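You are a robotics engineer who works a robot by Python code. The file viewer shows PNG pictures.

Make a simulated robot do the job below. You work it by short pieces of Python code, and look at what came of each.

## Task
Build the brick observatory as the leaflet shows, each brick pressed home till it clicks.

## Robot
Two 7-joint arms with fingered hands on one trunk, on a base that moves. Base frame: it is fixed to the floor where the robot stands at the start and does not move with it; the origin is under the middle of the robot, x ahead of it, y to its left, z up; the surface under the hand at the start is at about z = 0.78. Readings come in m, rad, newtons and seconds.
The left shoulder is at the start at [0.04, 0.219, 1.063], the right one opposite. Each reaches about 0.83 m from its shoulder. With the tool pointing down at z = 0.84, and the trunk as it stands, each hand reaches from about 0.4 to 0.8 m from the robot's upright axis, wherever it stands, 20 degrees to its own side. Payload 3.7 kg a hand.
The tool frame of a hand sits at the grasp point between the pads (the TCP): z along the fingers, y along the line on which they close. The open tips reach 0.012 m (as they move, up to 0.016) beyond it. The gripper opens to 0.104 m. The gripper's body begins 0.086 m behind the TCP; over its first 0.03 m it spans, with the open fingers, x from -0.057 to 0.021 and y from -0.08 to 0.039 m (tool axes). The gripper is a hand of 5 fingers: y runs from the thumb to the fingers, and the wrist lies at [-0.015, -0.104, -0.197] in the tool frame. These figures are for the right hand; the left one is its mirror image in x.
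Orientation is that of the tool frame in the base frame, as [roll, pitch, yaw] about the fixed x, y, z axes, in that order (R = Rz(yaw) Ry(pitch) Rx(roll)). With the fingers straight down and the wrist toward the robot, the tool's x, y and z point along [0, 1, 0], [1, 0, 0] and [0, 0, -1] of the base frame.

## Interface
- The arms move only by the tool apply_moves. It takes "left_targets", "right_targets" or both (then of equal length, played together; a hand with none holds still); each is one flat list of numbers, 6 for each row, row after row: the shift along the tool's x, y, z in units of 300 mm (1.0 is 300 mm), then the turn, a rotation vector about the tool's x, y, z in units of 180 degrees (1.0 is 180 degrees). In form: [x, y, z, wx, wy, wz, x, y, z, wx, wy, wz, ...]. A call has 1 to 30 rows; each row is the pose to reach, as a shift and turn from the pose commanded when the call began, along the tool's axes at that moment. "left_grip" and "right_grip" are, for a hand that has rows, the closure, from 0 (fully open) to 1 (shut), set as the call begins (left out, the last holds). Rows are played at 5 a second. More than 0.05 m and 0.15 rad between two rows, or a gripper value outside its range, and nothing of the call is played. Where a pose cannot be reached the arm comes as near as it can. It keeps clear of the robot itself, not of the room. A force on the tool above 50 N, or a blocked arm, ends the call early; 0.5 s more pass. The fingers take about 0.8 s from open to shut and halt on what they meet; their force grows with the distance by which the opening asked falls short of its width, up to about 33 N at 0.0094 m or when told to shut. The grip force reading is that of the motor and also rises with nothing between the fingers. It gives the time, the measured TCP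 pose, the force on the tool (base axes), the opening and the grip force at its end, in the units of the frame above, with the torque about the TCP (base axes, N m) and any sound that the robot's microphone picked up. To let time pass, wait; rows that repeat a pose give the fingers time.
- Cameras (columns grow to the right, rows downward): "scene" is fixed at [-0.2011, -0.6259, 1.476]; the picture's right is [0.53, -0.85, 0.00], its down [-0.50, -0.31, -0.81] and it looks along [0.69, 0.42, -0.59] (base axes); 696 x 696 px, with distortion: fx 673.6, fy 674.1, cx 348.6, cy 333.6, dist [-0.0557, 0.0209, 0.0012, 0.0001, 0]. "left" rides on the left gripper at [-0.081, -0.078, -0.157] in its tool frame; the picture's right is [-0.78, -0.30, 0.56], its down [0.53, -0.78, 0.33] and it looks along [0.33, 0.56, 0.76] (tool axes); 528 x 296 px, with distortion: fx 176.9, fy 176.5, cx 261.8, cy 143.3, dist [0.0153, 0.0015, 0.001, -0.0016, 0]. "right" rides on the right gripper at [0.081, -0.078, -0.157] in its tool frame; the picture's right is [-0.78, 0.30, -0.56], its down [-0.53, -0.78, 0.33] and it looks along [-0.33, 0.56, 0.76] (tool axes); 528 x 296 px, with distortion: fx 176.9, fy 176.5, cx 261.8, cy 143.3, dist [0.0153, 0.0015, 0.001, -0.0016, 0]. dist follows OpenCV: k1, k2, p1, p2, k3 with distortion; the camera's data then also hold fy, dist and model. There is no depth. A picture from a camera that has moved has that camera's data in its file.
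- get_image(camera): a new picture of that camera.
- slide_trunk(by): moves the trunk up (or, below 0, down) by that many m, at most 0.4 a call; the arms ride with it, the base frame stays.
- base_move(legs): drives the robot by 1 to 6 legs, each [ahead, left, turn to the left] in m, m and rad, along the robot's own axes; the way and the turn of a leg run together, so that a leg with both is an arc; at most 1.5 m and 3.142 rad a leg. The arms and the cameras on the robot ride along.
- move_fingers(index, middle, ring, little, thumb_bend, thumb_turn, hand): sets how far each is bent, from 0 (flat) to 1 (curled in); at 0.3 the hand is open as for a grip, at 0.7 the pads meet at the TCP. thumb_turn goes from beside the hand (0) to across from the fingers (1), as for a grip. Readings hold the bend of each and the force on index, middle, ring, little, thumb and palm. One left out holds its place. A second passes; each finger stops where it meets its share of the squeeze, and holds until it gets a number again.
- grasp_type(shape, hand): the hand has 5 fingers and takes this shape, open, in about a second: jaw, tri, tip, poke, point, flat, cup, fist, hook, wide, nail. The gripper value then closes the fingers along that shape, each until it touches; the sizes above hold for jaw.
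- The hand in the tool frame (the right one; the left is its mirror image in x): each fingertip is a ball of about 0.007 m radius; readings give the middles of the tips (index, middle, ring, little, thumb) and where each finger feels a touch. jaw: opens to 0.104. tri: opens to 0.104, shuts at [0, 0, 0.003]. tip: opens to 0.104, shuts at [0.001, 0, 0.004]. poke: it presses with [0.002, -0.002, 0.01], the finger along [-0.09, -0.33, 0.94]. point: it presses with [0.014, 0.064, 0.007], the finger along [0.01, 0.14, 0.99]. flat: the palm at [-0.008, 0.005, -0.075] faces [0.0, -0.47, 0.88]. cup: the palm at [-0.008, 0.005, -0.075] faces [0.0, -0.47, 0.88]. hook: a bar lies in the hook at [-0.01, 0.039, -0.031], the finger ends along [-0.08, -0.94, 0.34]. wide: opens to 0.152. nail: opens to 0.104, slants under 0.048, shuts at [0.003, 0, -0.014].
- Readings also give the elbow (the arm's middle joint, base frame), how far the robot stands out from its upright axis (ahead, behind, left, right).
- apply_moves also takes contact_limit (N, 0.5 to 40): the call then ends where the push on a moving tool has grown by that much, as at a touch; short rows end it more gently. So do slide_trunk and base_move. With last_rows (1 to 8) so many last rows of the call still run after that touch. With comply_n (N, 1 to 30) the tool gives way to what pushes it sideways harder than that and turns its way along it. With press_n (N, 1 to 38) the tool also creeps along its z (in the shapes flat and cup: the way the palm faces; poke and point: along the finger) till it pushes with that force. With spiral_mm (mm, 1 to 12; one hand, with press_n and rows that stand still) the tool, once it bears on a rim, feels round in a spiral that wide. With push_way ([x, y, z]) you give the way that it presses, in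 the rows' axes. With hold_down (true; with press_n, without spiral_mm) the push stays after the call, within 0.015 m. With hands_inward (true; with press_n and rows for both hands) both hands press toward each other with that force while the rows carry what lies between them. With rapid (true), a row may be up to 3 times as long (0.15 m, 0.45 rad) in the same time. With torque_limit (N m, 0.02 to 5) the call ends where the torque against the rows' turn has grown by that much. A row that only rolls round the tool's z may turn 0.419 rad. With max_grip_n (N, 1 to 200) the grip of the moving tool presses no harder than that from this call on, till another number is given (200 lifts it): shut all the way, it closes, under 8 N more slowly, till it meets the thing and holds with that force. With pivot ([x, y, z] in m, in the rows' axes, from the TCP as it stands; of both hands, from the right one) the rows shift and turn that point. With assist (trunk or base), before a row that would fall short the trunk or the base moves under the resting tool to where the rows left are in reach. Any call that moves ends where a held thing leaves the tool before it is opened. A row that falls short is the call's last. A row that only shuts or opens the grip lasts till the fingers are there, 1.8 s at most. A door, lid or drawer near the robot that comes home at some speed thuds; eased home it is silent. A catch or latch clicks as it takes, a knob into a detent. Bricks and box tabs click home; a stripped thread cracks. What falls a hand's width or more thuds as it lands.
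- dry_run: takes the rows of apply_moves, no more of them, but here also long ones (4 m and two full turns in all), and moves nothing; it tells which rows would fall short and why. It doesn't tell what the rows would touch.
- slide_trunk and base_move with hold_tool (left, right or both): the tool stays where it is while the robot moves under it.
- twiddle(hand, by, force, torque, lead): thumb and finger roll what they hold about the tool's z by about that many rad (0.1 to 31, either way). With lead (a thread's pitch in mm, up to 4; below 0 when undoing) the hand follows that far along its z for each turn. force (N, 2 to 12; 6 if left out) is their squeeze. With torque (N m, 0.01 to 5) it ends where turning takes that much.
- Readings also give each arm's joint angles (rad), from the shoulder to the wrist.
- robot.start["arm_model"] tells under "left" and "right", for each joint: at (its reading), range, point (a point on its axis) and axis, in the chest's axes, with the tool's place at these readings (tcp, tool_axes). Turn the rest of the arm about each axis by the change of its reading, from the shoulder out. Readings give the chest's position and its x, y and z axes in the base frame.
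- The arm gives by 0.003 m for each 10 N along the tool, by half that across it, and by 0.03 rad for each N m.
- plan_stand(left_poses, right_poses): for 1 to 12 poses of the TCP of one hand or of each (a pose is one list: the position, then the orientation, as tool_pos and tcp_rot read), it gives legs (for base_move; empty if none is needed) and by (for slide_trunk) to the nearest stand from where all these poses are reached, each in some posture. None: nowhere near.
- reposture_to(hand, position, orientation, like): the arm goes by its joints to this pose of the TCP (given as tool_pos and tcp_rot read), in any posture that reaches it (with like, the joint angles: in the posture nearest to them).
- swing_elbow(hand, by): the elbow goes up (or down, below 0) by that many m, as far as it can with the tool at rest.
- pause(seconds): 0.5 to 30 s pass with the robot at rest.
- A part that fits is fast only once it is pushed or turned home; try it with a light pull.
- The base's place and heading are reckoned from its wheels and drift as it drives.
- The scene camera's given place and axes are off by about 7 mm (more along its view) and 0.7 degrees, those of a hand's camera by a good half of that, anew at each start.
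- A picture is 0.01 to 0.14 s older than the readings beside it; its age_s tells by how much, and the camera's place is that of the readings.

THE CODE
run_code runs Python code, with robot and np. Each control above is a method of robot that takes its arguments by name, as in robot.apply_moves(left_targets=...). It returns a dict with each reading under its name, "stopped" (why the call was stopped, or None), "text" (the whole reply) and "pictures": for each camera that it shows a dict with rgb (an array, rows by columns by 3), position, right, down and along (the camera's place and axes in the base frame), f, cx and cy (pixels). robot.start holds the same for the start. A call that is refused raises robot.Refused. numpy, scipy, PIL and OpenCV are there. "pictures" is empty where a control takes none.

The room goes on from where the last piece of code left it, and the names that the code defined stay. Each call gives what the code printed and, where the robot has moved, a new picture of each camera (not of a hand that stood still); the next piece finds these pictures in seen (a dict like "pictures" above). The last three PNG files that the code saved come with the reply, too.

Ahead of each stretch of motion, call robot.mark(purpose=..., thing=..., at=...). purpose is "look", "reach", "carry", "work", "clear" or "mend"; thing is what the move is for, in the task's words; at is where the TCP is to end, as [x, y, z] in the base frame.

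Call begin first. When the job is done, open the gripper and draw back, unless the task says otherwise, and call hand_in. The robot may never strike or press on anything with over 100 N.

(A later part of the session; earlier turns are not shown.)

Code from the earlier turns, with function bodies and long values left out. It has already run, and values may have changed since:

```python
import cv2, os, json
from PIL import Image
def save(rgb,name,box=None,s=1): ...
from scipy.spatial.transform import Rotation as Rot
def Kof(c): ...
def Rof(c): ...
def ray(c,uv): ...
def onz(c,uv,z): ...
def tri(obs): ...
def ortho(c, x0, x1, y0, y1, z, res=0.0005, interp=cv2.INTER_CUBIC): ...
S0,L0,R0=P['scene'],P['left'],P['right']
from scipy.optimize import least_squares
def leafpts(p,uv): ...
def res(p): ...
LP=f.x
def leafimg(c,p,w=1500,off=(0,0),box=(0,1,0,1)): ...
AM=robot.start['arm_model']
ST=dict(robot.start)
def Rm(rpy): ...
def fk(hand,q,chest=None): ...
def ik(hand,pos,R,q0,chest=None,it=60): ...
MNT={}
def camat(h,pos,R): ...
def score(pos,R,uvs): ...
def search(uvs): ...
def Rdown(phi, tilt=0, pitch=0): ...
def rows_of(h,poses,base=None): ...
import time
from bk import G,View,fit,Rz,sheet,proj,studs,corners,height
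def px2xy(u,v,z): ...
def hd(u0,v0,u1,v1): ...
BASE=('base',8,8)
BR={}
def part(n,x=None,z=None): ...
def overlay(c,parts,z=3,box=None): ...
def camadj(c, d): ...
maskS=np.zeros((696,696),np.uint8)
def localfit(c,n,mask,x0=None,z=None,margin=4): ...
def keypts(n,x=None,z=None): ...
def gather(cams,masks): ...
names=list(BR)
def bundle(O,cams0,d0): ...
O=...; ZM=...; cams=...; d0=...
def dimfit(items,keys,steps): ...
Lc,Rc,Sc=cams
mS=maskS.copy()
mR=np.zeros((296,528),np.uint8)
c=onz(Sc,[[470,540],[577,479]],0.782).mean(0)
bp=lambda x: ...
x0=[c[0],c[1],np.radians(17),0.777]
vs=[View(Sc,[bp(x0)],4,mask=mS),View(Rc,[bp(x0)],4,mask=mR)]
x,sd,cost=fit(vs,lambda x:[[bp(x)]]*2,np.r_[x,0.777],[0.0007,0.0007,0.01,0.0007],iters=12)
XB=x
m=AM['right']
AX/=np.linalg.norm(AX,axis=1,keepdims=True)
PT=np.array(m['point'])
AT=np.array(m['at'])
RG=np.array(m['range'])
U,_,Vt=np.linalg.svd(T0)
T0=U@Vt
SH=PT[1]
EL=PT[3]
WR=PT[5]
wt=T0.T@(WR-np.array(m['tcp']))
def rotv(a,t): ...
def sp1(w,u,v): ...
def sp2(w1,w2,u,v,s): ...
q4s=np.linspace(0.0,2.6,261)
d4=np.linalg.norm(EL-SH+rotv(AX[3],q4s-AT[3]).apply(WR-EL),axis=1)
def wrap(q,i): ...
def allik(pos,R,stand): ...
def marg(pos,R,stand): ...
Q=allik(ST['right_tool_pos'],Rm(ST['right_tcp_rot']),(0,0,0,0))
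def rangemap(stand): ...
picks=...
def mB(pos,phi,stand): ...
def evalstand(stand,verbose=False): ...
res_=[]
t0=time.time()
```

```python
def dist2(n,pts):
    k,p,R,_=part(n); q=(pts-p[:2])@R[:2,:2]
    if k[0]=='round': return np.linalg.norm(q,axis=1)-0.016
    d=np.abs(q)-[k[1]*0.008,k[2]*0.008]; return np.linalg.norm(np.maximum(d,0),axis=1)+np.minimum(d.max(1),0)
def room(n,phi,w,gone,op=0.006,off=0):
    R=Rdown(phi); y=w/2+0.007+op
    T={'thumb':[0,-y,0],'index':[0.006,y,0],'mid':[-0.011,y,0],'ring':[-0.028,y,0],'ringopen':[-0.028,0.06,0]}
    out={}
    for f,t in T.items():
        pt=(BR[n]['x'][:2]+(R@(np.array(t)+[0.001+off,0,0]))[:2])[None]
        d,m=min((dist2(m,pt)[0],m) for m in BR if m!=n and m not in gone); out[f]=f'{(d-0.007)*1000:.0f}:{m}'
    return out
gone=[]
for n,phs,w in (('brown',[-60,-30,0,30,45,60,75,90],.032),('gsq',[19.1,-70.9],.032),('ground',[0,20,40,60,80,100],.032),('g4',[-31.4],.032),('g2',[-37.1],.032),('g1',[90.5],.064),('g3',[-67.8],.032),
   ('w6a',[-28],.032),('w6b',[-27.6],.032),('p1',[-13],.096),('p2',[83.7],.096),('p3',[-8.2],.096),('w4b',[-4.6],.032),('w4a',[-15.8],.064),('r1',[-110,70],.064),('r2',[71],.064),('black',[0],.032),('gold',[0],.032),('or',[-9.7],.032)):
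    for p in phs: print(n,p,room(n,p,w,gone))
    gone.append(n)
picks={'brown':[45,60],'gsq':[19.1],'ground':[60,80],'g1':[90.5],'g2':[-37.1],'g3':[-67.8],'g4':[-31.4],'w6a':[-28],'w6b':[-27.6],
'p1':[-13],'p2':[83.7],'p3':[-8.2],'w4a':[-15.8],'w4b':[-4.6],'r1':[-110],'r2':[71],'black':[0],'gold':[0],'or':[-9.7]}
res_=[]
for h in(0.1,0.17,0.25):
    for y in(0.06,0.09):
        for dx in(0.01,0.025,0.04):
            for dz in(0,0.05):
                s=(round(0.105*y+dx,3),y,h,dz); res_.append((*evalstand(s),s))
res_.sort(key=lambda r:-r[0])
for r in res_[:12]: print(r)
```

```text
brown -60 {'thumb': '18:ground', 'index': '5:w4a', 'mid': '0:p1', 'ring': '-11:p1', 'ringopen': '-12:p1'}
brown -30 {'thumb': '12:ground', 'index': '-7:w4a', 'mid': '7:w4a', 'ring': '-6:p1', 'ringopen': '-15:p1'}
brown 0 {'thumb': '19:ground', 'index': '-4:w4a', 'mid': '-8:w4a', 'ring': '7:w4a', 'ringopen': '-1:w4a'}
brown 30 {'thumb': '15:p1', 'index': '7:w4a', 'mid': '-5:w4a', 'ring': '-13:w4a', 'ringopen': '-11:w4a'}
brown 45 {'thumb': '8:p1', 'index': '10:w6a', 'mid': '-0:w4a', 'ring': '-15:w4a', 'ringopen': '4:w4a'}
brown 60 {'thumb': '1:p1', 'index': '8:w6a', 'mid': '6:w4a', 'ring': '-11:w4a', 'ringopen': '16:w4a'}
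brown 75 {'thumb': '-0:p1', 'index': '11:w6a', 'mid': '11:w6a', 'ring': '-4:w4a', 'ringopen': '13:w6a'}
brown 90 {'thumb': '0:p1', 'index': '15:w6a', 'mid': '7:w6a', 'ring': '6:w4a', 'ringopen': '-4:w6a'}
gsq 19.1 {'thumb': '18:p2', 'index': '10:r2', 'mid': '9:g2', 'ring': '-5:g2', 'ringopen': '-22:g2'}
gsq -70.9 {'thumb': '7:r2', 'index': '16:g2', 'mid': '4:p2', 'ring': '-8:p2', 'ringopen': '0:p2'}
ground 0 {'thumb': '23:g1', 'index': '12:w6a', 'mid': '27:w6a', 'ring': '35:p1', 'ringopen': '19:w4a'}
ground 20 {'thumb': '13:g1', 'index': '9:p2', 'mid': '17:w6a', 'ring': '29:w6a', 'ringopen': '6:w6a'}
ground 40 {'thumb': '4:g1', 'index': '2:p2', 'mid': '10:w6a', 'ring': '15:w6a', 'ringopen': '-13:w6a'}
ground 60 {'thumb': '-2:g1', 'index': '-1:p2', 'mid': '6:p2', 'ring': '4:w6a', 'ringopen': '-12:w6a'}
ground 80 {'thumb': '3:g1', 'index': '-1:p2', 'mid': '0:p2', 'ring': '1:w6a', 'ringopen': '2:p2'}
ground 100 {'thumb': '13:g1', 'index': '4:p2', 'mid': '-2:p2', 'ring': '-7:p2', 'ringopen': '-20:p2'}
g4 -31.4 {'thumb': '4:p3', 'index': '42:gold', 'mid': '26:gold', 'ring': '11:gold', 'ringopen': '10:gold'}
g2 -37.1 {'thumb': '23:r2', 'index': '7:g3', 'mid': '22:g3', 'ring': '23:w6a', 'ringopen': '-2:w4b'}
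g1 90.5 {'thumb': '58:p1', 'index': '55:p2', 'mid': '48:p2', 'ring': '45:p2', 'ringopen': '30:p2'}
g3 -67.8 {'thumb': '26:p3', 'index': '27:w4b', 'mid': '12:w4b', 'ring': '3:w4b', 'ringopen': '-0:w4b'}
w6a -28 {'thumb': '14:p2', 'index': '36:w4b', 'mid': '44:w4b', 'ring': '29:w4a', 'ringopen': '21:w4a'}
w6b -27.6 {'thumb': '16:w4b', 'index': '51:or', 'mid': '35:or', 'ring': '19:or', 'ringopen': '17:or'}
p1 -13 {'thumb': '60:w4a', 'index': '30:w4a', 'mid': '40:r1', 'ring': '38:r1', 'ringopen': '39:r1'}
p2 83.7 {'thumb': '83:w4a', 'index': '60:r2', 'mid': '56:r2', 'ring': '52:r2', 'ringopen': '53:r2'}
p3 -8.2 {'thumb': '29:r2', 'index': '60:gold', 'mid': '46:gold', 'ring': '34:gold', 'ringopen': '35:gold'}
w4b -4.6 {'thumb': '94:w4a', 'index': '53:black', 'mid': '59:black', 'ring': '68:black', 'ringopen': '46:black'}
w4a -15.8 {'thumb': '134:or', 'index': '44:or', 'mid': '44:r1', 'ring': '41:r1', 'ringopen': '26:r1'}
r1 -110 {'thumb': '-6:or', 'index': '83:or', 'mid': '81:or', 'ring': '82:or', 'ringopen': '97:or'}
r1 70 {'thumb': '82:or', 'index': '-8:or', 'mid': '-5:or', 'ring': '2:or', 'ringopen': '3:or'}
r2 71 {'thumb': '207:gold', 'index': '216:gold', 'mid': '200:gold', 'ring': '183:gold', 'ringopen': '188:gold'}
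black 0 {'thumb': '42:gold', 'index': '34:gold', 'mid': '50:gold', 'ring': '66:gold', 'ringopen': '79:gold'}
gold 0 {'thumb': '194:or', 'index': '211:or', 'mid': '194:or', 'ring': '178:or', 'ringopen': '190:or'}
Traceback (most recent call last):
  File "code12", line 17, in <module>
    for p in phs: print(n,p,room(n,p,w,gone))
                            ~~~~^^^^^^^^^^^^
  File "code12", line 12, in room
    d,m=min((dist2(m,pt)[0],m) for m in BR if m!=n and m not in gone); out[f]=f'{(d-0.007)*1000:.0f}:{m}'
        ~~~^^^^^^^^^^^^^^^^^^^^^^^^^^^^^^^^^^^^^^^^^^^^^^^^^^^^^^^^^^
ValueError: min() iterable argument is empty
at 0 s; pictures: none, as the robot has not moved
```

```python
picks={'brown':[62],'gsq':[19.1],'ground':[35],'g1':[90.5],'g2':[-37.1],'g3':[-67.8],'g4':[-31.4],'w6a':[-28],'w6b':[-27.6],
'p1':[-13],'p2':[83.7],'p3':[-8.2],'w4a':[-15.8],'w4b':[-4.6],'r1':[-110],'r2':[71],'black':[0],'gold':[0],'or':[-9.7]}
res_=[]
for h in(0.0,0.09,0.17):
    for y in(0.06,0.09,0.12):
        for dx in(0.0,0.02,0.035):
            for dz in(0,0.06):
                s=(round(0.105*y+dx,3),y,h,dz); res_.append((*evalstand(s),s))
res_.sort(key=lambda r:-r[0])
for r in res_[:12]: print(r)
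robot.mark(purpose='reach',thing='brown round brick',at=[0.478,-0.145,0.797])
r=robot.grasp_type(shape='tri',hand='right'); print(r['text'])
```

```text
(np.float64(0.17781047151090545), 'ground', (0.009, 0.09, 0.17, 0.06))
(np.float64(0.16876699802531148), 'ground', (0.048, 0.12, 0.0, 0))
(np.float64(0.1686027424159856), 15.4, (0.033, 0.12, 0.0, 0))
(np.float64(0.16335771259663104), 15.4, (0.013, 0.12, 0.17, 0))
(np.float64(0.16258269382322674), 'g4', (0.044, 0.09, 0.0, 0.06))
(np.float64(0.16236046879002286), 'ground', (0.029, 0.09, 0.09, 0.06))
(np.float64(0.1585715031137629), 'ground', (0.033, 0.12, 0.09, 0))
(np.float64(0.15793473388671098), 'ground', (0.009, 0.09, 0.17, 0))
(np.float64(0.1545582690972398), 'ground', (0.044, 0.09, 0.0, 0))
(np.float64(0.15338342307952949), 'g4', (0.009, 0.09, 0.09, 0))
(np.float64(0.14846464179767827), 'ground', (0.006, 0.06, 0.17, 0))
(np.float64(0.14709692196728272), 15.4, (0.048, 0.12, 0.0, 0.06))
time: 0.9
left_tool_pos: [0.5003, 0.0025, 1.0744]
left_tcp_rot: [-3.139, -0.002, 1.571]
left_wrist_force: [0.2, -0.4, -0.2]
left_torque: [0.03, -0.01, 0.01]
left_grip_width: 0.1036
left_grip_force: 0.1
left_shape: jaw
left_bend: [0.3, 0.3, 0.3, 0.3, 0.3, 0.97]
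left_finger forces: [0.1, 0.1, 0.0, 0.1, 0.0, 0.0]
left_fingertips: [[-0.0052, 0.0578, 0.003], [0.0111, 0.0587, 0.0044], [0.0284, 0.0601, 0.0001], [0.0432, 0.057, -0.0186], [0.0002, -0.0597, 0.0022]]
left_joint angles: [1.735, 0.206, -1.07, 1.583, 1.07, -1.927, 1.164]
left_elbow: [0.3501, 0.2674, 1.1227]
right_tool_pos: [0.4393, -0.3593, 1.1024]
right_tcp_rot: [-3.14, -0.001, 1.571]
right_wrist_force: [0.8, 0.3, -0.4]
right_torque: [0.01, -0.02, 0.01]
right_grip_width: 0.1023
right_grip_force: 0.1
right_shape: tri
right_bend: [0.31, 0.3, 0.92, 0.92, 0.3, 0.97]
right_finger forces: [0.1, 0.0, 0.0, 0.0, 0.0, 0.0]
right_fingertips: [[0.0079, 0.0576, 0.0033], [-0.0092, 0.0585, 0.0038], [-0.0251, -0.008, -0.0496], [-0.036, -0.0102, -0.0555], [0.0, -0.0587, 0.0018]]
right_joint angles: [1.518, 1.084, -0.607, 1.815, -1.808, 1.948, -2.608]
right_elbow: [0.2006, -0.4915, 1.0711]
trunk travel left (down, up): [-0.3, 0.171]
robot x, y, heading: [-0.0015, 0.001, -0.001]
stands out: [0.575, 0.398, 0.335, 0.572]
chest position: [0.0019, -0.0034, 1.0611]
chest axes: [[1.0, 0.0, -0.0017], [0.0, 1.0, 0.0017], [0.0017, -0.0017, 1.0]]
at 1 s; pictures: scene
```

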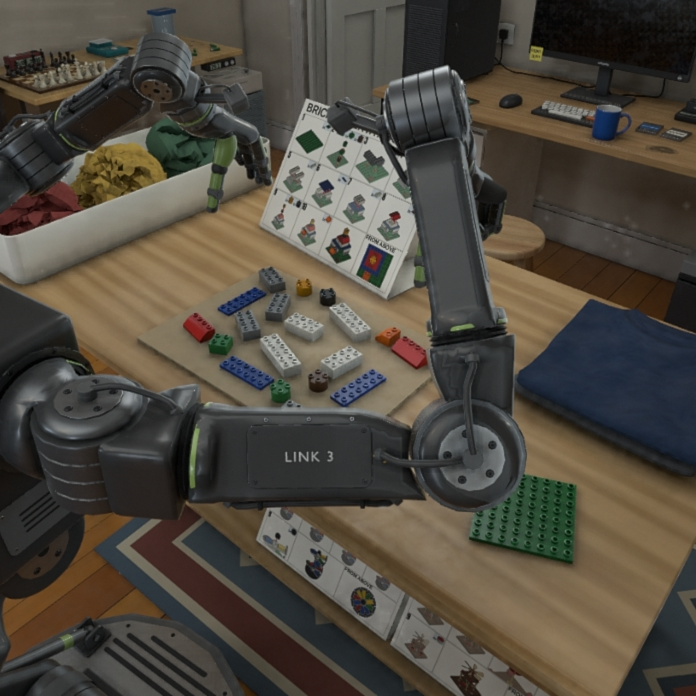

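```python
from scipy.spatial.transform import Slerp
LAST=r; LOG=[]
def pose(h='right',r=None):
    r=LAST if r is None else r
    return np.array(r[h+'_tool_pos']),Rm(r[h+'_tcp_rot'])
def phi_of(R): return np.degrees(np.arctan2(R[1,1],R[0,1]))
def path(start,wps,vmax=0.04,wmax=0.135,blend=0.03,endslow=0.004,startslow=0.008):
    # smooth rows through way points [(pos,R),...]; corners are rounded, the ends eased
    pts=[start]+[(np.array(p,float),R) for p,R in wps]; Ps=[];Rs=[]
    for (p0,Ra),(p1,Rb) in zip(pts[:-1],pts[1:]):
        rv=Rot.from_matrix(Ra.T@Rb).as_rotvec(); n=max(2,int(max(np.linalg.norm(p1-p0),np.linalg.norm(rv)*vmax/wmax)/0.001))
        t=np.arange(n)/n; Ps.append(p0+np.outer(t,p1-p0)); Rs.append((Rot.from_matrix(Ra)*Rot.from_rotvec(np.outer(t,rv))).as_quat())
    Ps=np.vstack(Ps+[pts[-1][0]]); Qs=np.vstack(Rs+[Rot.from_matrix(pts[-1][1]).as_quat()])
    for i in range(1,len(Qs)):
        if Qs[i]@Qs[i-1]<0: Qs[i]*=-1
    X=np.c_[Ps,Qs]; k=int(blend/0.001); N=len(X); cs=np.vstack([np.zeros(7),np.cumsum(X,0)])
    i=np.arange(N); w=np.minimum(k,np.minimum(i,N-1-i)//2); X=(cs[i+w+1]-cs[i-w])/(2*w+1)[:,None]
    Rr=Rot.from_quat(X[:,3:]); ds=np.maximum(np.linalg.norm(np.diff(X[:,:3],axis=0),axis=1),(Rr[:-1].inv()*Rr[1:]).magnitude()*vmax/wmax)+1e-9
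    s=np.r_[0,np.cumsum(ds)]; L=s[-1]; acc=0.012
    v=np.minimum(vmax,np.minimum(np.sqrt(startslow**2+2*acc*s),np.sqrt(endslow**2+2*acc*0.6*(L-s)))); T=np.r_[0,np.cumsum(ds/((v[1:]+v[:-1])/2))]
    n=max(1,int(np.ceil(T[-1]))); out=[]
    for t in np.linspace(0,T[-1],n+1)[1:]:
        x=np.array([np.interp(t,T,X[:,j]) for j in range(7)]); out.append((x[:3],Rot.from_quat(x[3:]).as_matrix()))
    return out
def brief(r,h='right'):
    p,R=pose(h,r); tl=Rot.from_matrix(Rdown(phi_of(R)).T@R).as_rotvec()
    print(f"t={r['time']} stop={r['stopped']} pos={p} phi={phi_of(R):.2f} tilt={np.degrees(tl[:2]).round(2)} F={r[h+'_wrist_force']} T={r[h+'_torque']} w={r[h+'_grip_width']} gf={r[h+'_grip_force']} ff={r[h+'_finger forces']} q={r[h+'_joint angles']} el={r[h+'_elbow']}")
    known=set(robot.start.keys())
    for k in r:
        if k not in known: print('   ',k,':',r[k])
def play(ps,h='right',grip=None,base=None,quiet=False,**kw):
    global LAST
    base=pose(h) if base is None else base
    while ps:
        n=len(ps) if len(ps)<=30 else min(30,len(ps)-6)
        a={h+'_targets':rows_of(h,ps[:n],base)}
        if grip is not None: a[h+'_grip']=float(grip)
        r=robot.apply_moves(**a,**kw); LAST=r; LOG.append({k:v for k,v in r.items() if k!='pictures'})
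        if r['stopped']: break
        base=ps[n-1]; ps=ps[n:]
    if not quiet or r['stopped']: brief(r,h)
    return r
def dry(ps,h='right',base=None):
    st=max(1,int(np.ceil(len(ps)/29))); ps=ps[::-1][::st][::-1]
    t=robot.dry_run(**{h+'_targets':rows_of(h,ps,pose(h) if base is None else base)})['text'].split('\n')[0]; return t
ps=path(pose('left'),[([0.38,0.36,1.10],Rdown(35))]); print(len(ps),dry(ps,'left'))
if 'would fall short' not in dry(ps,'left'):
    robot.mark(purpose='clear',thing='left hand out of the brick area',at=[0.38,0.36,1.10])
    play(ps,'left')
    robot.mark(purpose='reach',thing='brown round brick',at=[0.478,-0.145,0.797])
    LAST=robot.base_move(legs=[[0.033,0.108,0.1]]); print(LAST['text'])
```

```text
13 every row is in reach
t=4.0 stop=None pos=[0.3775 0.3616 1.1002] phi=34.85 tilt=[ 0.15 -0.23] F=[0.5, 0.7, -0.1] T=[0.01, -0.01, 0.03] w=0.1036 gf=0.0 ff=[0.0, 0.1, 0.1, 0.0, 0.1, 0.1] q=[2.33, 1.241, -1.557, 2.047, 1.473, -1.97, 1.258] el=[0.1258, 0.5153, 1.1503]
    left joints allow a turn about the tool's z of : [2.443, -1.222]
time: 5.8
left_tool_pos: [0.3679, 0.5027, 1.1003]
left_tcp_rot: [-3.14, 0.0, 2.28]
left_wrist_force: [-0.2, -0.2, -0.1]
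left_torque: [-0.02, 0.05, 0.0]
left_grip_width: 0.1037
left_grip_force: 0.1
left_shape: jaw
left_bend: [0.3, 0.3, 0.3, 0.3, 0.3, 0.97]
left_finger forces: [0.0, 0.0, 0.1, 0.0, 0.0, 0.0]
left_fingertips: [[-0.0052, 0.0578, 0.003], [0.0111, 0.0587, 0.0044], [0.0284, 0.0601, 0.0001], [0.0432, 0.057, -0.0186], [0.0002, -0.0597, 0.0022]]
left_joint angles: [2.328, 1.239, -1.559, 2.047, 1.47, -1.97, 1.258]
left_elbow: [0.1062, 0.6287, 1.147]
right_tool_pos: [0.5018, -0.2041, 1.1019]
right_tcp_rot: [-3.141, 0.0, 1.671]
right_wrist_force: [-0.3, -0.1, -0.5]
right_torque: [-0.04, 0.0, -0.01]
right_grip_width: 0.1023
right_grip_force: 0.0
right_shape: tri
right_bend: [0.31, 0.3, 0.95, 0.96, 0.3, 0.97]
right_finger forces: [0.0, 0.1, 0.0, 0.0, 0.0, 0.1]
right_fingertips: [[0.0079, 0.0576, 0.0033], [-0.0092, 0.0585, 0.0038], [-0.0245, -0.0072, -0.0548], [-0.0352, -0.008, -0.0604], [0.0003, -0.0599, 0.0011]]
right_joint angles: [1.517, 1.082, -0.609, 1.812, -1.81, 1.944, -2.609]
right_elbow: [0.2759, -0.3648, 1.0696]
trunk travel left (down, up): [-0.3, 0.172]
robot x, y, heading: [0.028, 0.1072, 0.103]
stands out: [0.516, 0.399, 0.579, 0.57]
chest position: [0.0276, 0.1061, 1.0631]
chest axes: [[0.9949, 0.1005, -0.0007], [-0.1005, 0.9949, 0.0], [0.0007, 0.0001, 1.0]]
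at 6 s; pictures: scene, right, left
```

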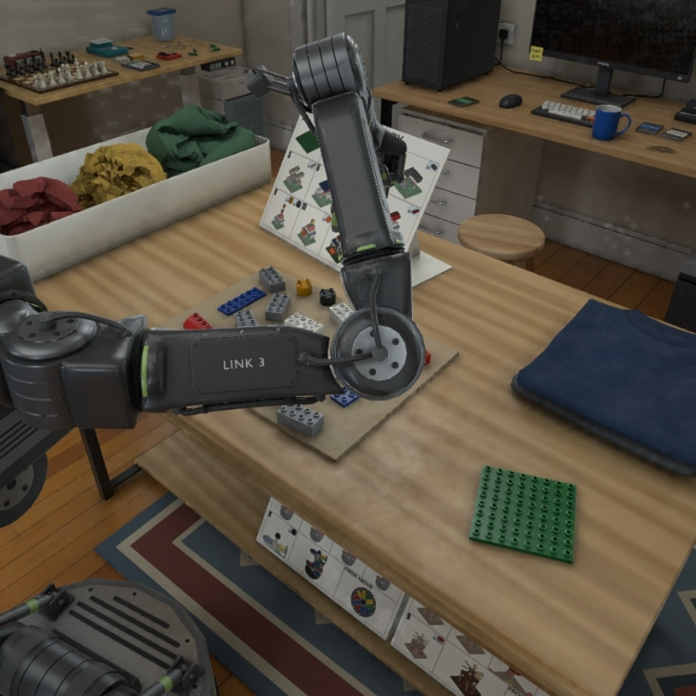

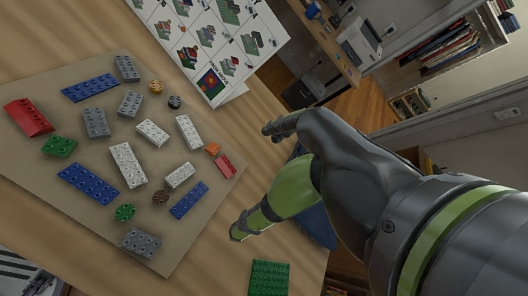

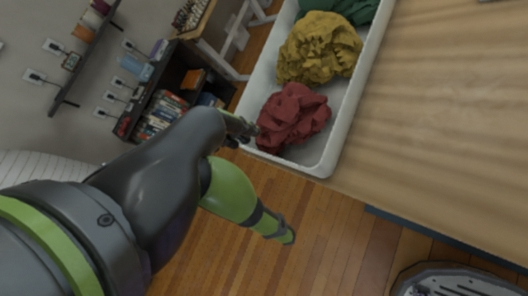

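```python
R1=dict(seen['right']); R1['sig']=0.5; S1=dict(seen['scene']); S1['sig']=0.7; ST1=dict(LAST)
p,R=pose(); print(R.T@(R1['position']-p),Rot.from_matrix((Rof(R1)@R).T@MNT['right'][1]).as_rotvec())
R1c=camadj(R1,d0[6:12]); S1c=camadj(S1,d0[12:18])
Image.fromarray(leafimg(R1c,LP,box=(0.2,1.05,-0.05,1.0))).save('a.png')
Image.fromarray(leafimg(S1c,LP,box=(0.2,1.05,-0.05,1.0))).save('b.png')
Image.fromarray(overlay(R1c,[part(n) for n in BR]+[bp(XB)],5,(0,40,300,296))).save('c.png')
```

```text
[ 0.0799 -0.0791 -0.159 ] [-0.0022 -0.0011  0.0001]
at 6 s; pictures: a.png, b.png, c.png
```

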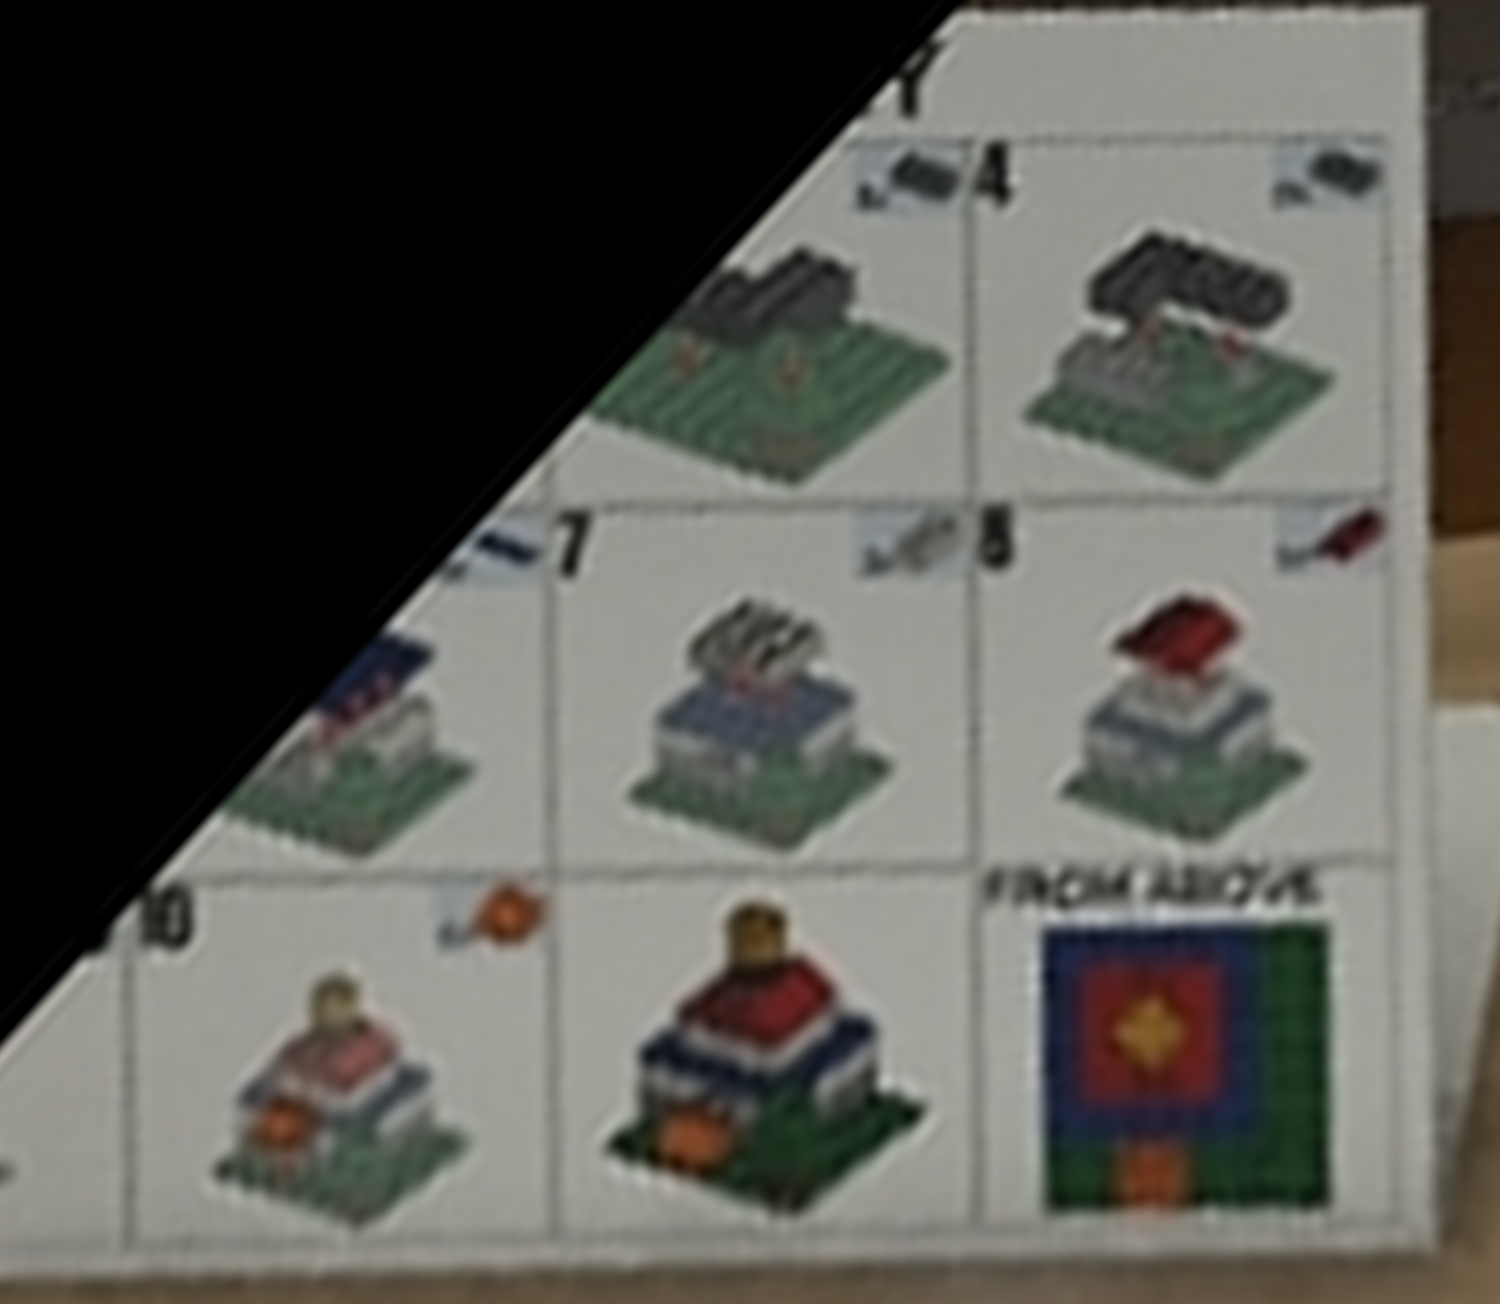

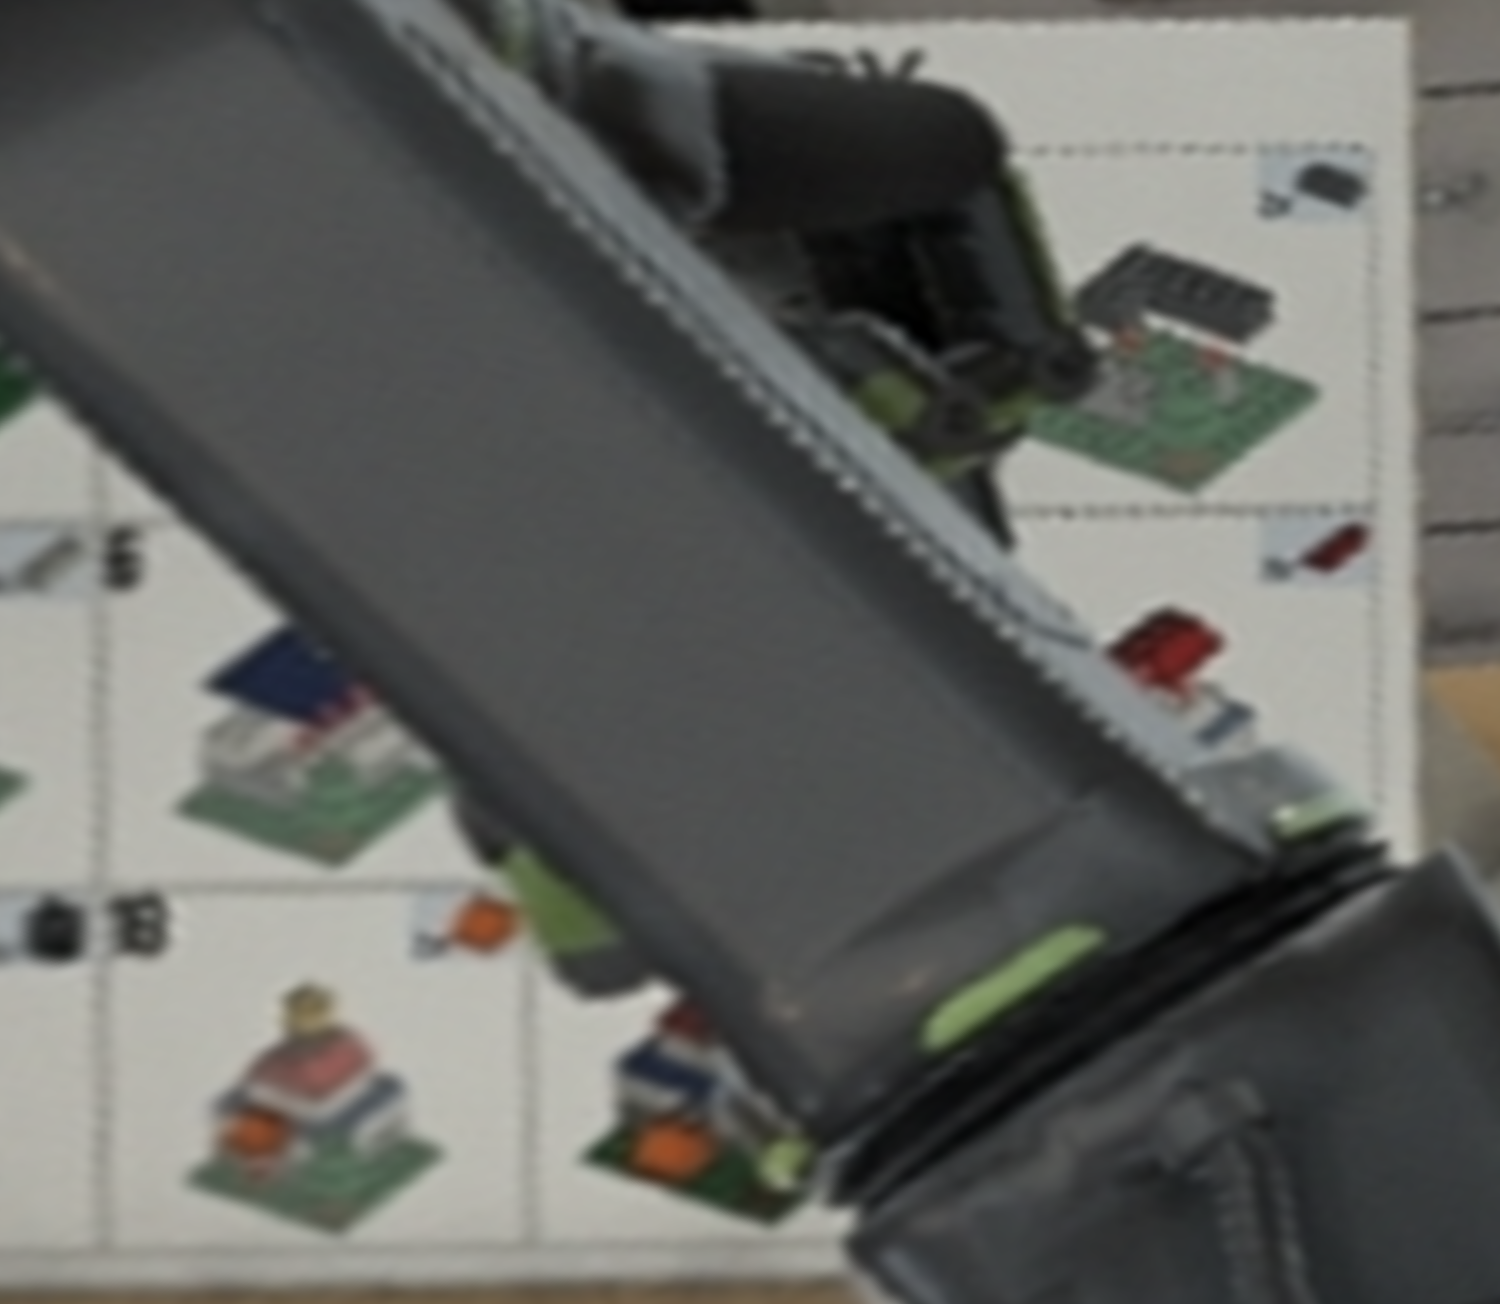

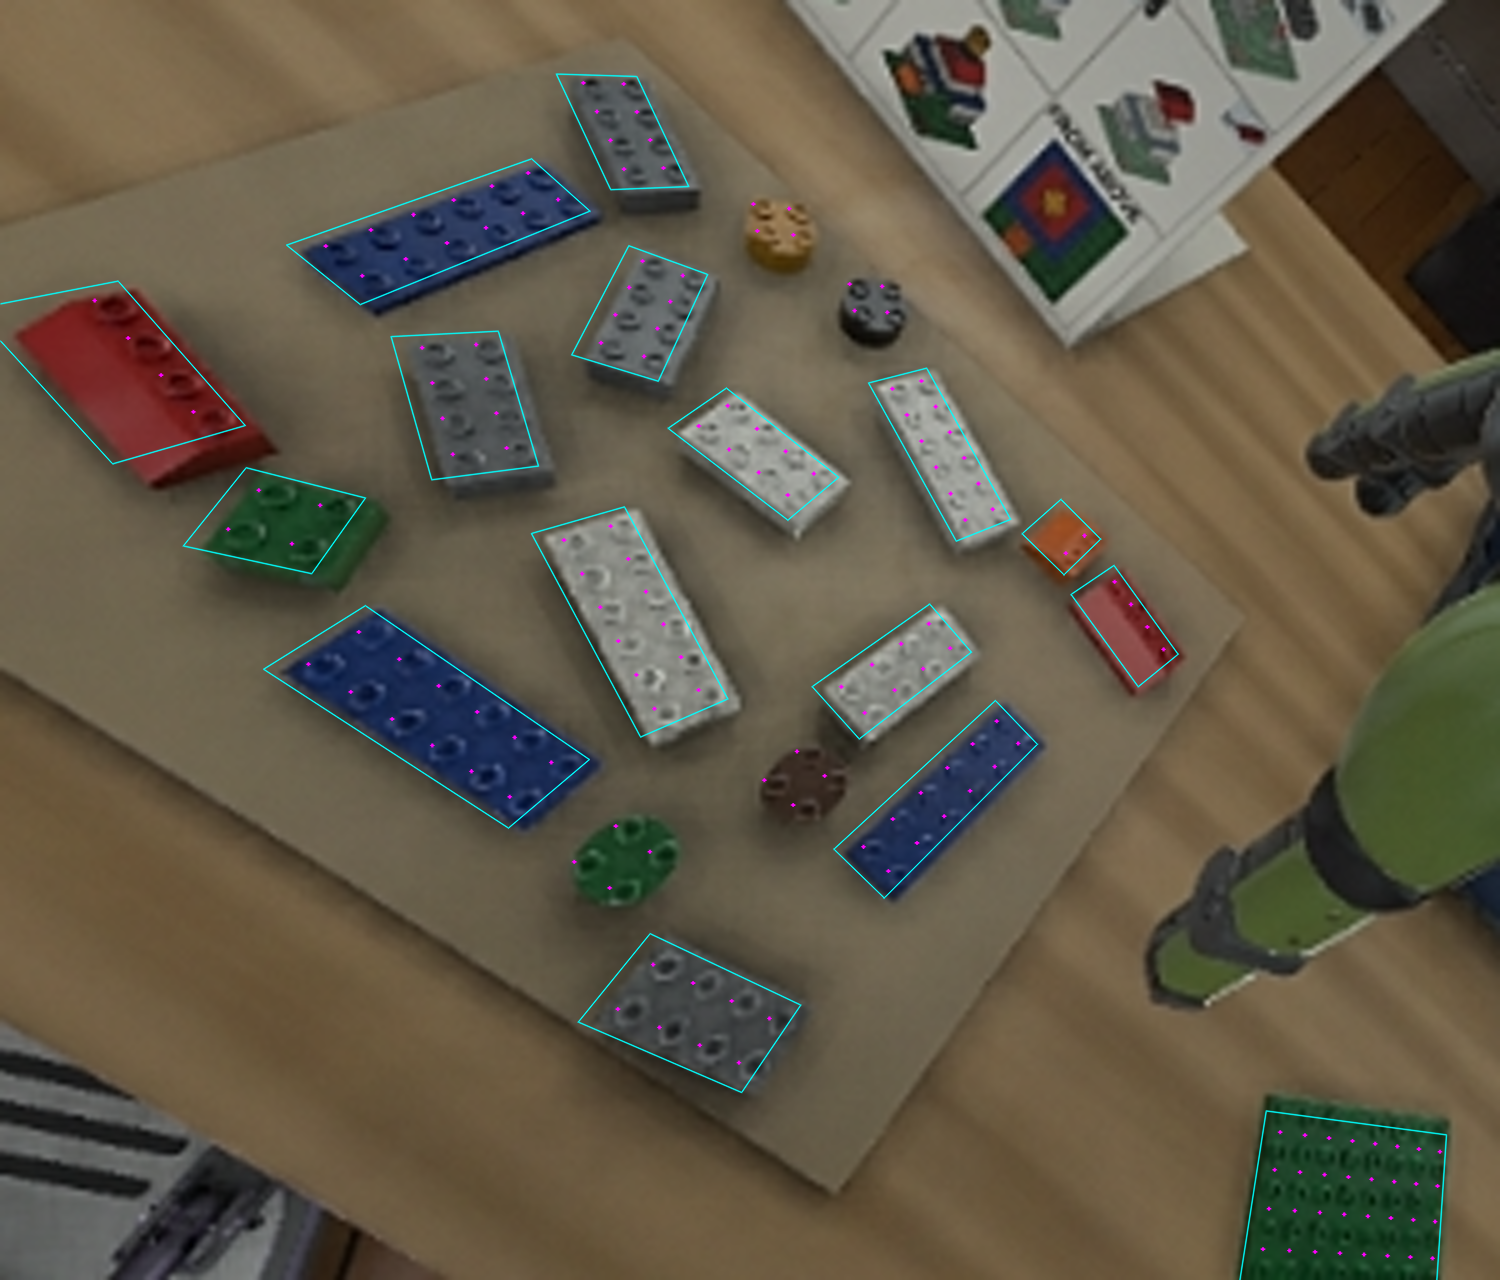

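```python
STAND=(0.0276,0.1061,0.1007,0.002)
tp=np.array([0.478,-0.147,0.895]); TR=Rdown(62)
Q=allik(tp,TR,STAND); Q=Q[(Q[:,5]<0)&(Q[:,7]>0.1)]; print(Q)
qb=Q[np.argmax(Q[:,7])][:7]
robot.mark(purpose='reach',thing='brown round brick',at=[0.478,-0.147,0.797])
try:
    LAST=robot.reposture_to(hand='right',position=tp.tolist(),orientation=Rot.from_matrix(TR).as_euler('xyz').tolist(),like=qb.tolist()); brief(LAST)
except robot.Refused as e: print('refused',e)
```

```text
[[ 2.3646  1.312  -2.4     1.9231  2.0769 -0.8965 -0.5995  0.1656]
 [ 2.2839  1.3317 -2.3     1.9231  2.0471 -0.923  -0.5815  0.2656]
 [ 2.2007  1.3471 -2.2     1.9231  2.022  -0.9466 -0.5668  0.3656]
 [ 2.1158  1.3591 -2.1     1.9231  2.0002 -0.9679 -0.5545  0.4656]
 [ 2.0295  1.3683 -2.      1.9231  1.9809 -0.9875 -0.544   0.5656]
 [ 1.9423  1.3751 -1.9     1.9231  1.9635 -1.0059 -0.5347  0.5902]
 [ 1.8543  1.38   -1.8     1.9231  1.9473 -1.0234 -0.5263  0.5902]
 [ 1.7659  1.383  -1.7     1.9231  1.932  -1.0404 -0.5187  0.5902]
 [ 1.6772  1.3843 -1.6     1.9231  1.9174 -1.0571 -0.5116  0.5902]
 [ 1.5885  1.384  -1.5     1.9231  1.9031 -1.0738 -0.5048  0.5902]
 [ 1.4999  1.3819 -1.4     1.9231  1.8889 -1.0908 -0.4984  0.5902]
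 [ 1.4116  1.3782 -1.3     1.9231  1.8745 -1.1083 -0.492   0.5902]
 [ 1.3239  1.3725 -1.2     1.9231  1.8598 -1.1268 -0.4858  0.5902]
 [ 1.237   1.3647 -1.1     1.9231  1.8443 -1.1465 -0.4795  0.5902]
 [ 1.1513  1.3544 -1.      1.9231  1.8279 -1.168  -0.4731  0.5902]
 [ 1.067   1.341  -0.9     1.9231  1.81   -1.1919 -0.4665  0.5902]
 [ 0.9848  1.324  -0.8     1.9231  1.7903 -1.219  -0.4598  0.5902]
 [ 0.9053  1.3022 -0.7     1.9231  1.7681 -1.2502 -0.4528  0.5902]
 [ 0.8295  1.2744 -0.6     1.9231  1.7425 -1.2872 -0.4455  0.5902]
 [ 0.7587  1.2386 -0.5     1.9231  1.7126 -1.3317 -0.4383  0.5902]
 [ 0.6946  1.1925 -0.4     1.9231  1.6768 -1.3864 -0.4313  0.5902]
 [ 0.6397  1.1327 -0.3     1.9231  1.6332 -1.4546 -0.4255  0.5526]
 [ 0.5969  1.0556 -0.2     1.9231  1.5797 -1.54   -0.4224  0.4671]
 [ 0.5694  0.9583 -0.1     1.9231  1.5136 -1.6459 -0.4249  0.3613]
 [-0.4787  2.0087  0.3     1.9231  2.3403 -0.7193 -0.7805  0.5221]
 [-0.5336  1.9489  0.4     1.9231  2.2485 -0.7705 -0.7137  0.5902]
 [-0.5977  1.9028  0.5     1.9231  2.1816 -0.8146 -0.6672  0.5542]
 [-0.6686  1.8671  0.6     1.9231  2.1309 -0.8521 -0.6336  0.4834]
 [-0.7444  1.8393  0.7     1.9231  2.0911 -0.8843 -0.6083  0.4075]
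 [-0.8239  1.8175  0.8     1.9231  2.0589 -0.9123 -0.5886  0.328 ]
 [-0.9061  1.8005  0.9     1.9231  2.0321 -0.937  -0.5727  0.2458]
 [-0.9903  1.7871  1.      1.9231  2.009  -0.9592 -0.5595  0.1616]]
t=11.9 stop=None pos=[ 0.4791 -0.1478  0.8939] phi=62.06 tilt=[-0.03  0.23] F=[0.6, -0.3, 0.0] T=[0.01, 0.0, 0.0] w=0.1023 gf=0.0 ff=[0.0, 0.0, 0.0, 0.0, 0.0, 0.1] q=[1.901, 1.377, -1.852, 1.925, 1.958, -1.016, -0.529] el=[0.1953, -0.4046, 1.0857]
at 12 s; pictures: scene, right
```

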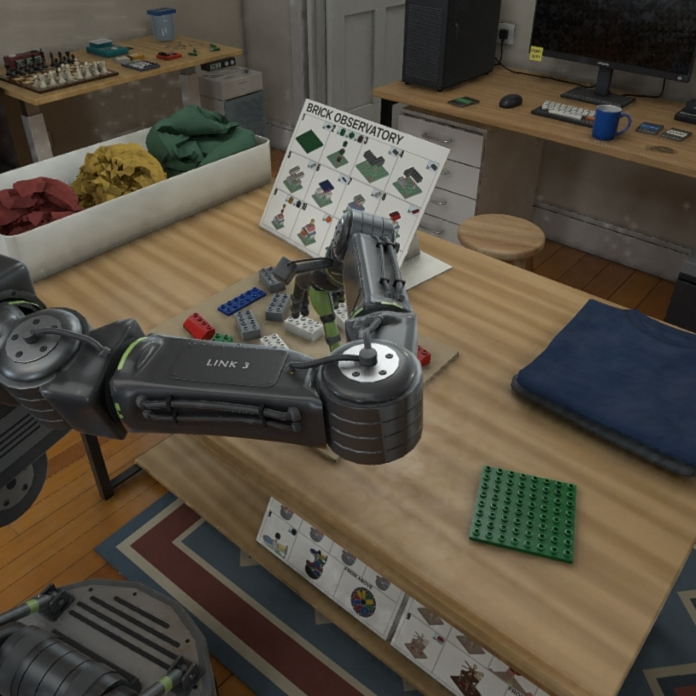

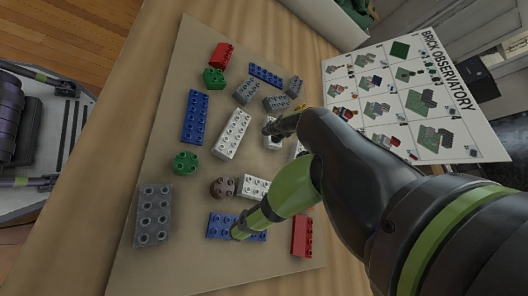

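```python
R2=dict(seen['right']); R2['sig']=0.5; S2_=dict(seen['scene']); S2_['sig']=0.7; ST2=dict(LAST)
p,R=pose(); print(R.T@(R2['position']-p),Rot.from_matrix((Rof(R2)@R).T@MNT['right'][1]).as_rotvec())
def handmask(openw=True):
    m=np.zeros((296,528),np.uint8)
    cv2.fillPoly(m,[np.array([[528,185],[470,170],[420,170],[380,140],[335,108],[312,102],[292,110],[258,126],[262,142],[276,147],[298,140],[308,152],[285,163],[268,180],[260,198],[240,208],[226,228],[230,243],[245,243],[262,235],[290,220],[320,204],[328,235],[366,270],[370,296],[528,296]])],1)
    return m
HM=handmask()
VIEWS=[dict(c=L0,t='L',stand=0),dict(c=R0,t='R',stand=0),dict(c=S0,t='S',stand=0),dict(c=R1,t='R',stand=1),dict(c=R2,t='R',stand=1)]
OB=list(O)
CAL=dict(L=d0[:6].copy(),R=d0[6:12].copy(),S=d0[12:].copy(),b=np.zeros(3))
def camof(v,cal=None,e=None):
    cal=CAL if cal is None else cal
    c=camadj(v['c'],cal[v['t']]+(v.get('e',np.zeros(6)) if e is None else e))
    if v['stand']==0 and v['t']!='S':
        Rb=Rz(cal['b'][2]); c['position']=Rb@c['position']+np.r_[cal['b'][:2],0]
        for k in('right','down','along'): c[k]=Rb@c[k]
    return c
def coarse(c,n,mask,rng=0.006,step=0.002):
    best=None; v=View(c,[part(n)],8,mask=mask,S=2)
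    if v.n<200: return BR[n]['x']
    for dx in np.arange(-rng,rng+1e-6,step):
        for dy in np.arange(-rng,rng+1e-6,step):
            x=BR[n]['x']+[dx,dy,0]; v.keys=None; cs=v.solve(v.basis([part(n,x)]),0.1)[-1]
            if best is None or cs<best[0]: best=(cs,x)
    return best[1]
def visible(c,n,mask,frac=0.75):
    k,p,R,_=part(n); X=np.vstack([corners(k),studs(k)])@R.T+p
    if (((X-c['position'])@c['along'])<0.05).any(): return False
    q=proj(c,X); H,W=mask.shape; ins=(q[:,0]>1)&(q[:,0]<W-2)&(q[:,1]>1)&(q[:,1]<H-2)
    ok=np.zeros(len(q),bool); ok[ins]=mask[q[ins,1].astype(int),q[ins,0].astype(int)]==0
    return ok.mean()>=frac
def addobs(vi,mask,co=False,only=None):
    global OB
    c=camof(VIEWS[vi]); VIEWS[vi]['mask']=mask; OB=[o for o in OB if o[0]!=vi or o[1]=='base']; out=[]
    for n in BR:
        if BR[n].get('gone') or (only and n not in only) or not visible(c,n,mask): continue
        r=localfit(c,n,mask,coarse(c,n,mask) if co else None)
        if r: OB.append((vi,n,proj(c,keypts(n,r[0])))); out.append((n,((r[0]-BR[n]['x'])*[1000,1000,57.3]).round(1).tolist()))
    return out
print(addobs(3,HM,True)); print(addobs(4,HM,True))
def bundle2(sdv=(0.0007,0.0012),verbose=True):
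    global ZM
    nv=len(VIEWS); byv=[[o for o in OB if o[0]==i] for i in range(nv)]
    def unpack(p): return dict(L=p[:6],R=p[6:12],S=p[12:18],b=p[18:21]),p[21],p[22:22+6*nv].reshape(-1,6),p[22+6*nv:].reshape(-1,3)
    def res(p):
        cal,z,E,X=unpack(p); r=[]; kp={n:keypts(n,X[i],z) for i,n in enumerate(names)}
        for i,v in enumerate(VIEWS):
            if byv[i]: r.append((proj(camof(v,cal,E[i]),np.vstack([kp[o[1]] for o in byv[i]]))-np.vstack([o[2] for o in byv[i]])).ravel()/0.35)
            r.append(E[i]/np.repeat(sdv,3)*(1 if v['t']!='S' else 30))
        for k,s in (('L',.55),('R',.55),('S',1)): r.append(cal[k]/s/np.r_[[0.005]*3,[0.007]*3])
        r.append(cal['b']/[0.004,0.004,0.006]); r.append([(z-0.78)/0.005]); return np.concatenate(r)
    p0=np.r_[CAL['L'],CAL['R'],CAL['S'],CAL['b'],ZM,np.ravel([v.get('e',np.zeros(6)) for v in VIEWS]),np.ravel([BR[n]['x'] for n in names])]
    f=least_squares(res,p0,loss='soft_l1',f_scale=1.5,x_scale=0.001,max_nfev=15); cal,z,E,X=unpack(f.x)
    CAL.update(cal); ZM=z
    for v,e in zip(VIEWS,E): v['e']=e
    for n,x in zip(names,X): BR[n]['x']=x
    sd=np.sqrt(np.diag(np.linalg.inv(f.jac.T@f.jac)))
    if verbose: print('R',cal['R']*1000,'+-',sd[6:12]*1000,'\nS',cal['S']*1000,'b',cal['b']*1000,'ZM',z,sd[21],'med',np.median(np.abs(f.fun))*.35); print((E*1000).round(1))
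bundle2()
for i,mk in((3,HM),(4,HM)): print(addobs(i,mk))
bundle2()
c=camof(VIEWS[4])
Image.fromarray(leafimg(c,LP,box=(-0.05,1.05,-0.05,1.0))).save('a.png')
Image.fromarray(overlay(c,[part(n) for n in BR],5,(110,20,370,280))).save('b.png')
Image.fromarray(leafimg(camadj(S2_,CAL['S']),LP,box=(0.2,1.05,0.3,1.0))).save('c.png')
print(BR['brown'])
```

```text
[ 0.0812 -0.0784 -0.1583] [-0.0015  0.0005 -0.0025]
[('g1', [-5.7, -2.3, -0.6]), ('g2', [1.5, -4.3, 0.3]), ('g3', [1.9, -4.3, -0.0]), ('g4', [2.6, -3.7, 0.6]), ('w6a', [1.6, -4.4, -0.2]), ('w6b', [1.7, -4.2, 0.0]), ('w4a', [1.5, -4.7, 0.4]), ('w4b', [1.5, -4.1, 0.1]), ('p1', [1.3, -4.8, 0.1]), ('p2', [1.4, -4.4, -0.0]), ('p3', [1.5, -4.2, -0.0]), ('brown', [5.6, -1.0, 3.8]), ('ground', [1.1, -5.1, 0.0]), ('gsq', [1.4, -4.3, 0.2]), ('black', [2.2, -4.4, -2.2]), ('gold', [2.3, -4.2, 0.1]), ('r1', [1.0, -5.1, 0.2]), ('r2', [0.7, -4.9, 0.4]), ('or', [1.7, -5.0, -0.7])]
[('g1', [0.5, -1.7, 0.1]), ('g2', [1.8, 2.1, 0.1]), ('g3', [2.9, 2.3, 0.3]), ('g4', [3.7, 3.2, 1.0]), ('w6a', [1.9, 0.3, -0.1]), ('p2', [1.0, 0.6, 0.0]), ('p3', [1.9, 2.9, 0.3]), ('brown', [1.6, -1.9, 0.6]), ('ground', [1.0, -0.5, 0.1]), ('gsq', [0.9, 2.0, 0.1]), ('r1', [3.8, -3.1, 0.5]), ('r2', [0.4, 2.1, 0.7])]
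R [ 0.519   2.0427 -0.7654 -3.049   1.6822  4.9247] +- [1.4999 1.4571 1.7455 2.1643 1.9518 2.5559] 
S [  5.9364   0.0262 -10.9092  10.8593  -6.5143  -8.9807] b [ 0.181  -2.9564 -0.2626] ZM 0.7792465586593749 0.0020239440112279883 med 0.09770479313475276
[[-0.1  0.1  0.1 -0.2  0.3  0.1]
 [ 0.8 -0.1 -0.6  0.4  0.4 -0. ]
 [ 0.   0.  -0.   0.  -0.  -0. ]
 [-0.1 -0.3 -0.4  0.6 -1.6 -0.7]
 [-0.6  0.5  1.4 -1.7  1.1  1.2]]
[('g1', [0.4, -0.4, -0.1]), ('g2', [0.1, -0.1, 0.2]), ('g3', [0.2, -0.1, 0.0]), ('g4', [0.5, 0.3, 0.3]), ('w6a', [0.2, -0.0, -0.1]), ('w6b', [-0.1, 0.4, 0.1]), ('w4a', [0.4, -0.1, 0.1]), ('w4b', [-0.1, 0.2, -0.1]), ('p1', [0.1, 0.1, 0.2]), ('p2', [0.0, -0.2, 0.1]), ('p3', [-0.1, -0.1, -0.0]), ('brown', [-0.3, -1.7, -0.1]), ('ground', [0.0, -0.5, 0.2]), ('gsq', [-0.0, -0.1, 0.0]), ('black', [0.2, 0.1, -1.6]), ('gold', [0.3, 0.1, 0.1]), ('r1', [-0.3, 0.6, -0.2]), ('r2', [-0.4, -0.3, 0.2]), ('or', [0.0, -0.0, -0.8])]
[('g1', [0.3, -0.1, -0.0]), ('g2', [-0.0, 0.4, -0.3]), ('g3', [0.0, 0.3, -0.2]), ('g4', [-0.5, 0.3, 0.8]), ('w6a', [0.0, 0.3, -0.1]), ('p2', [0.1, 0.5, -0.1]), ('p3', [-0.6, 0.1, -0.1]), ('brown', [-0.2, -1.1, 0.4]), ('ground', [0.1, 0.4, 0.2]), ('gsq', [-0.1, 0.5, -0.3]), ('r1', [0.1, -0.4, 0.3]), ('r2', [-0.2, 0.2, -0.1])]
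R [ 0.1489  2.8368 -1.2363 -2.776   2.4686  5.3976] +- [1.4811 1.4276 1.7256 2.1075 1.9359 2.5898] 
S [  6.4977   0.626  -10.0362  11.4745  -6.8099  -9.11  ] b [ 0.3816 -3.9034  0.5739] ZM 0.7801381321569185 0.001990534125000435 med 0.08196101899936536
[[-0.1  0.1  0.1 -0.2  0.2  0.1]
 [ 0.8 -0.1 -0.6  0.4  0.1  0.1]
 [ 0.   0.  -0.   0.  -0.  -0. ]
 [-0.2 -0.3 -0.5  0.3 -0.7 -0.5]
 [-0.5  0.6  1.4 -1.   1.   0.9]]
{'k': ('round', 2, 2), 'x': array([ 0.4769, -0.1486, -0.1763])}
at 12 s; pictures: a.png, b.png, c.png
```

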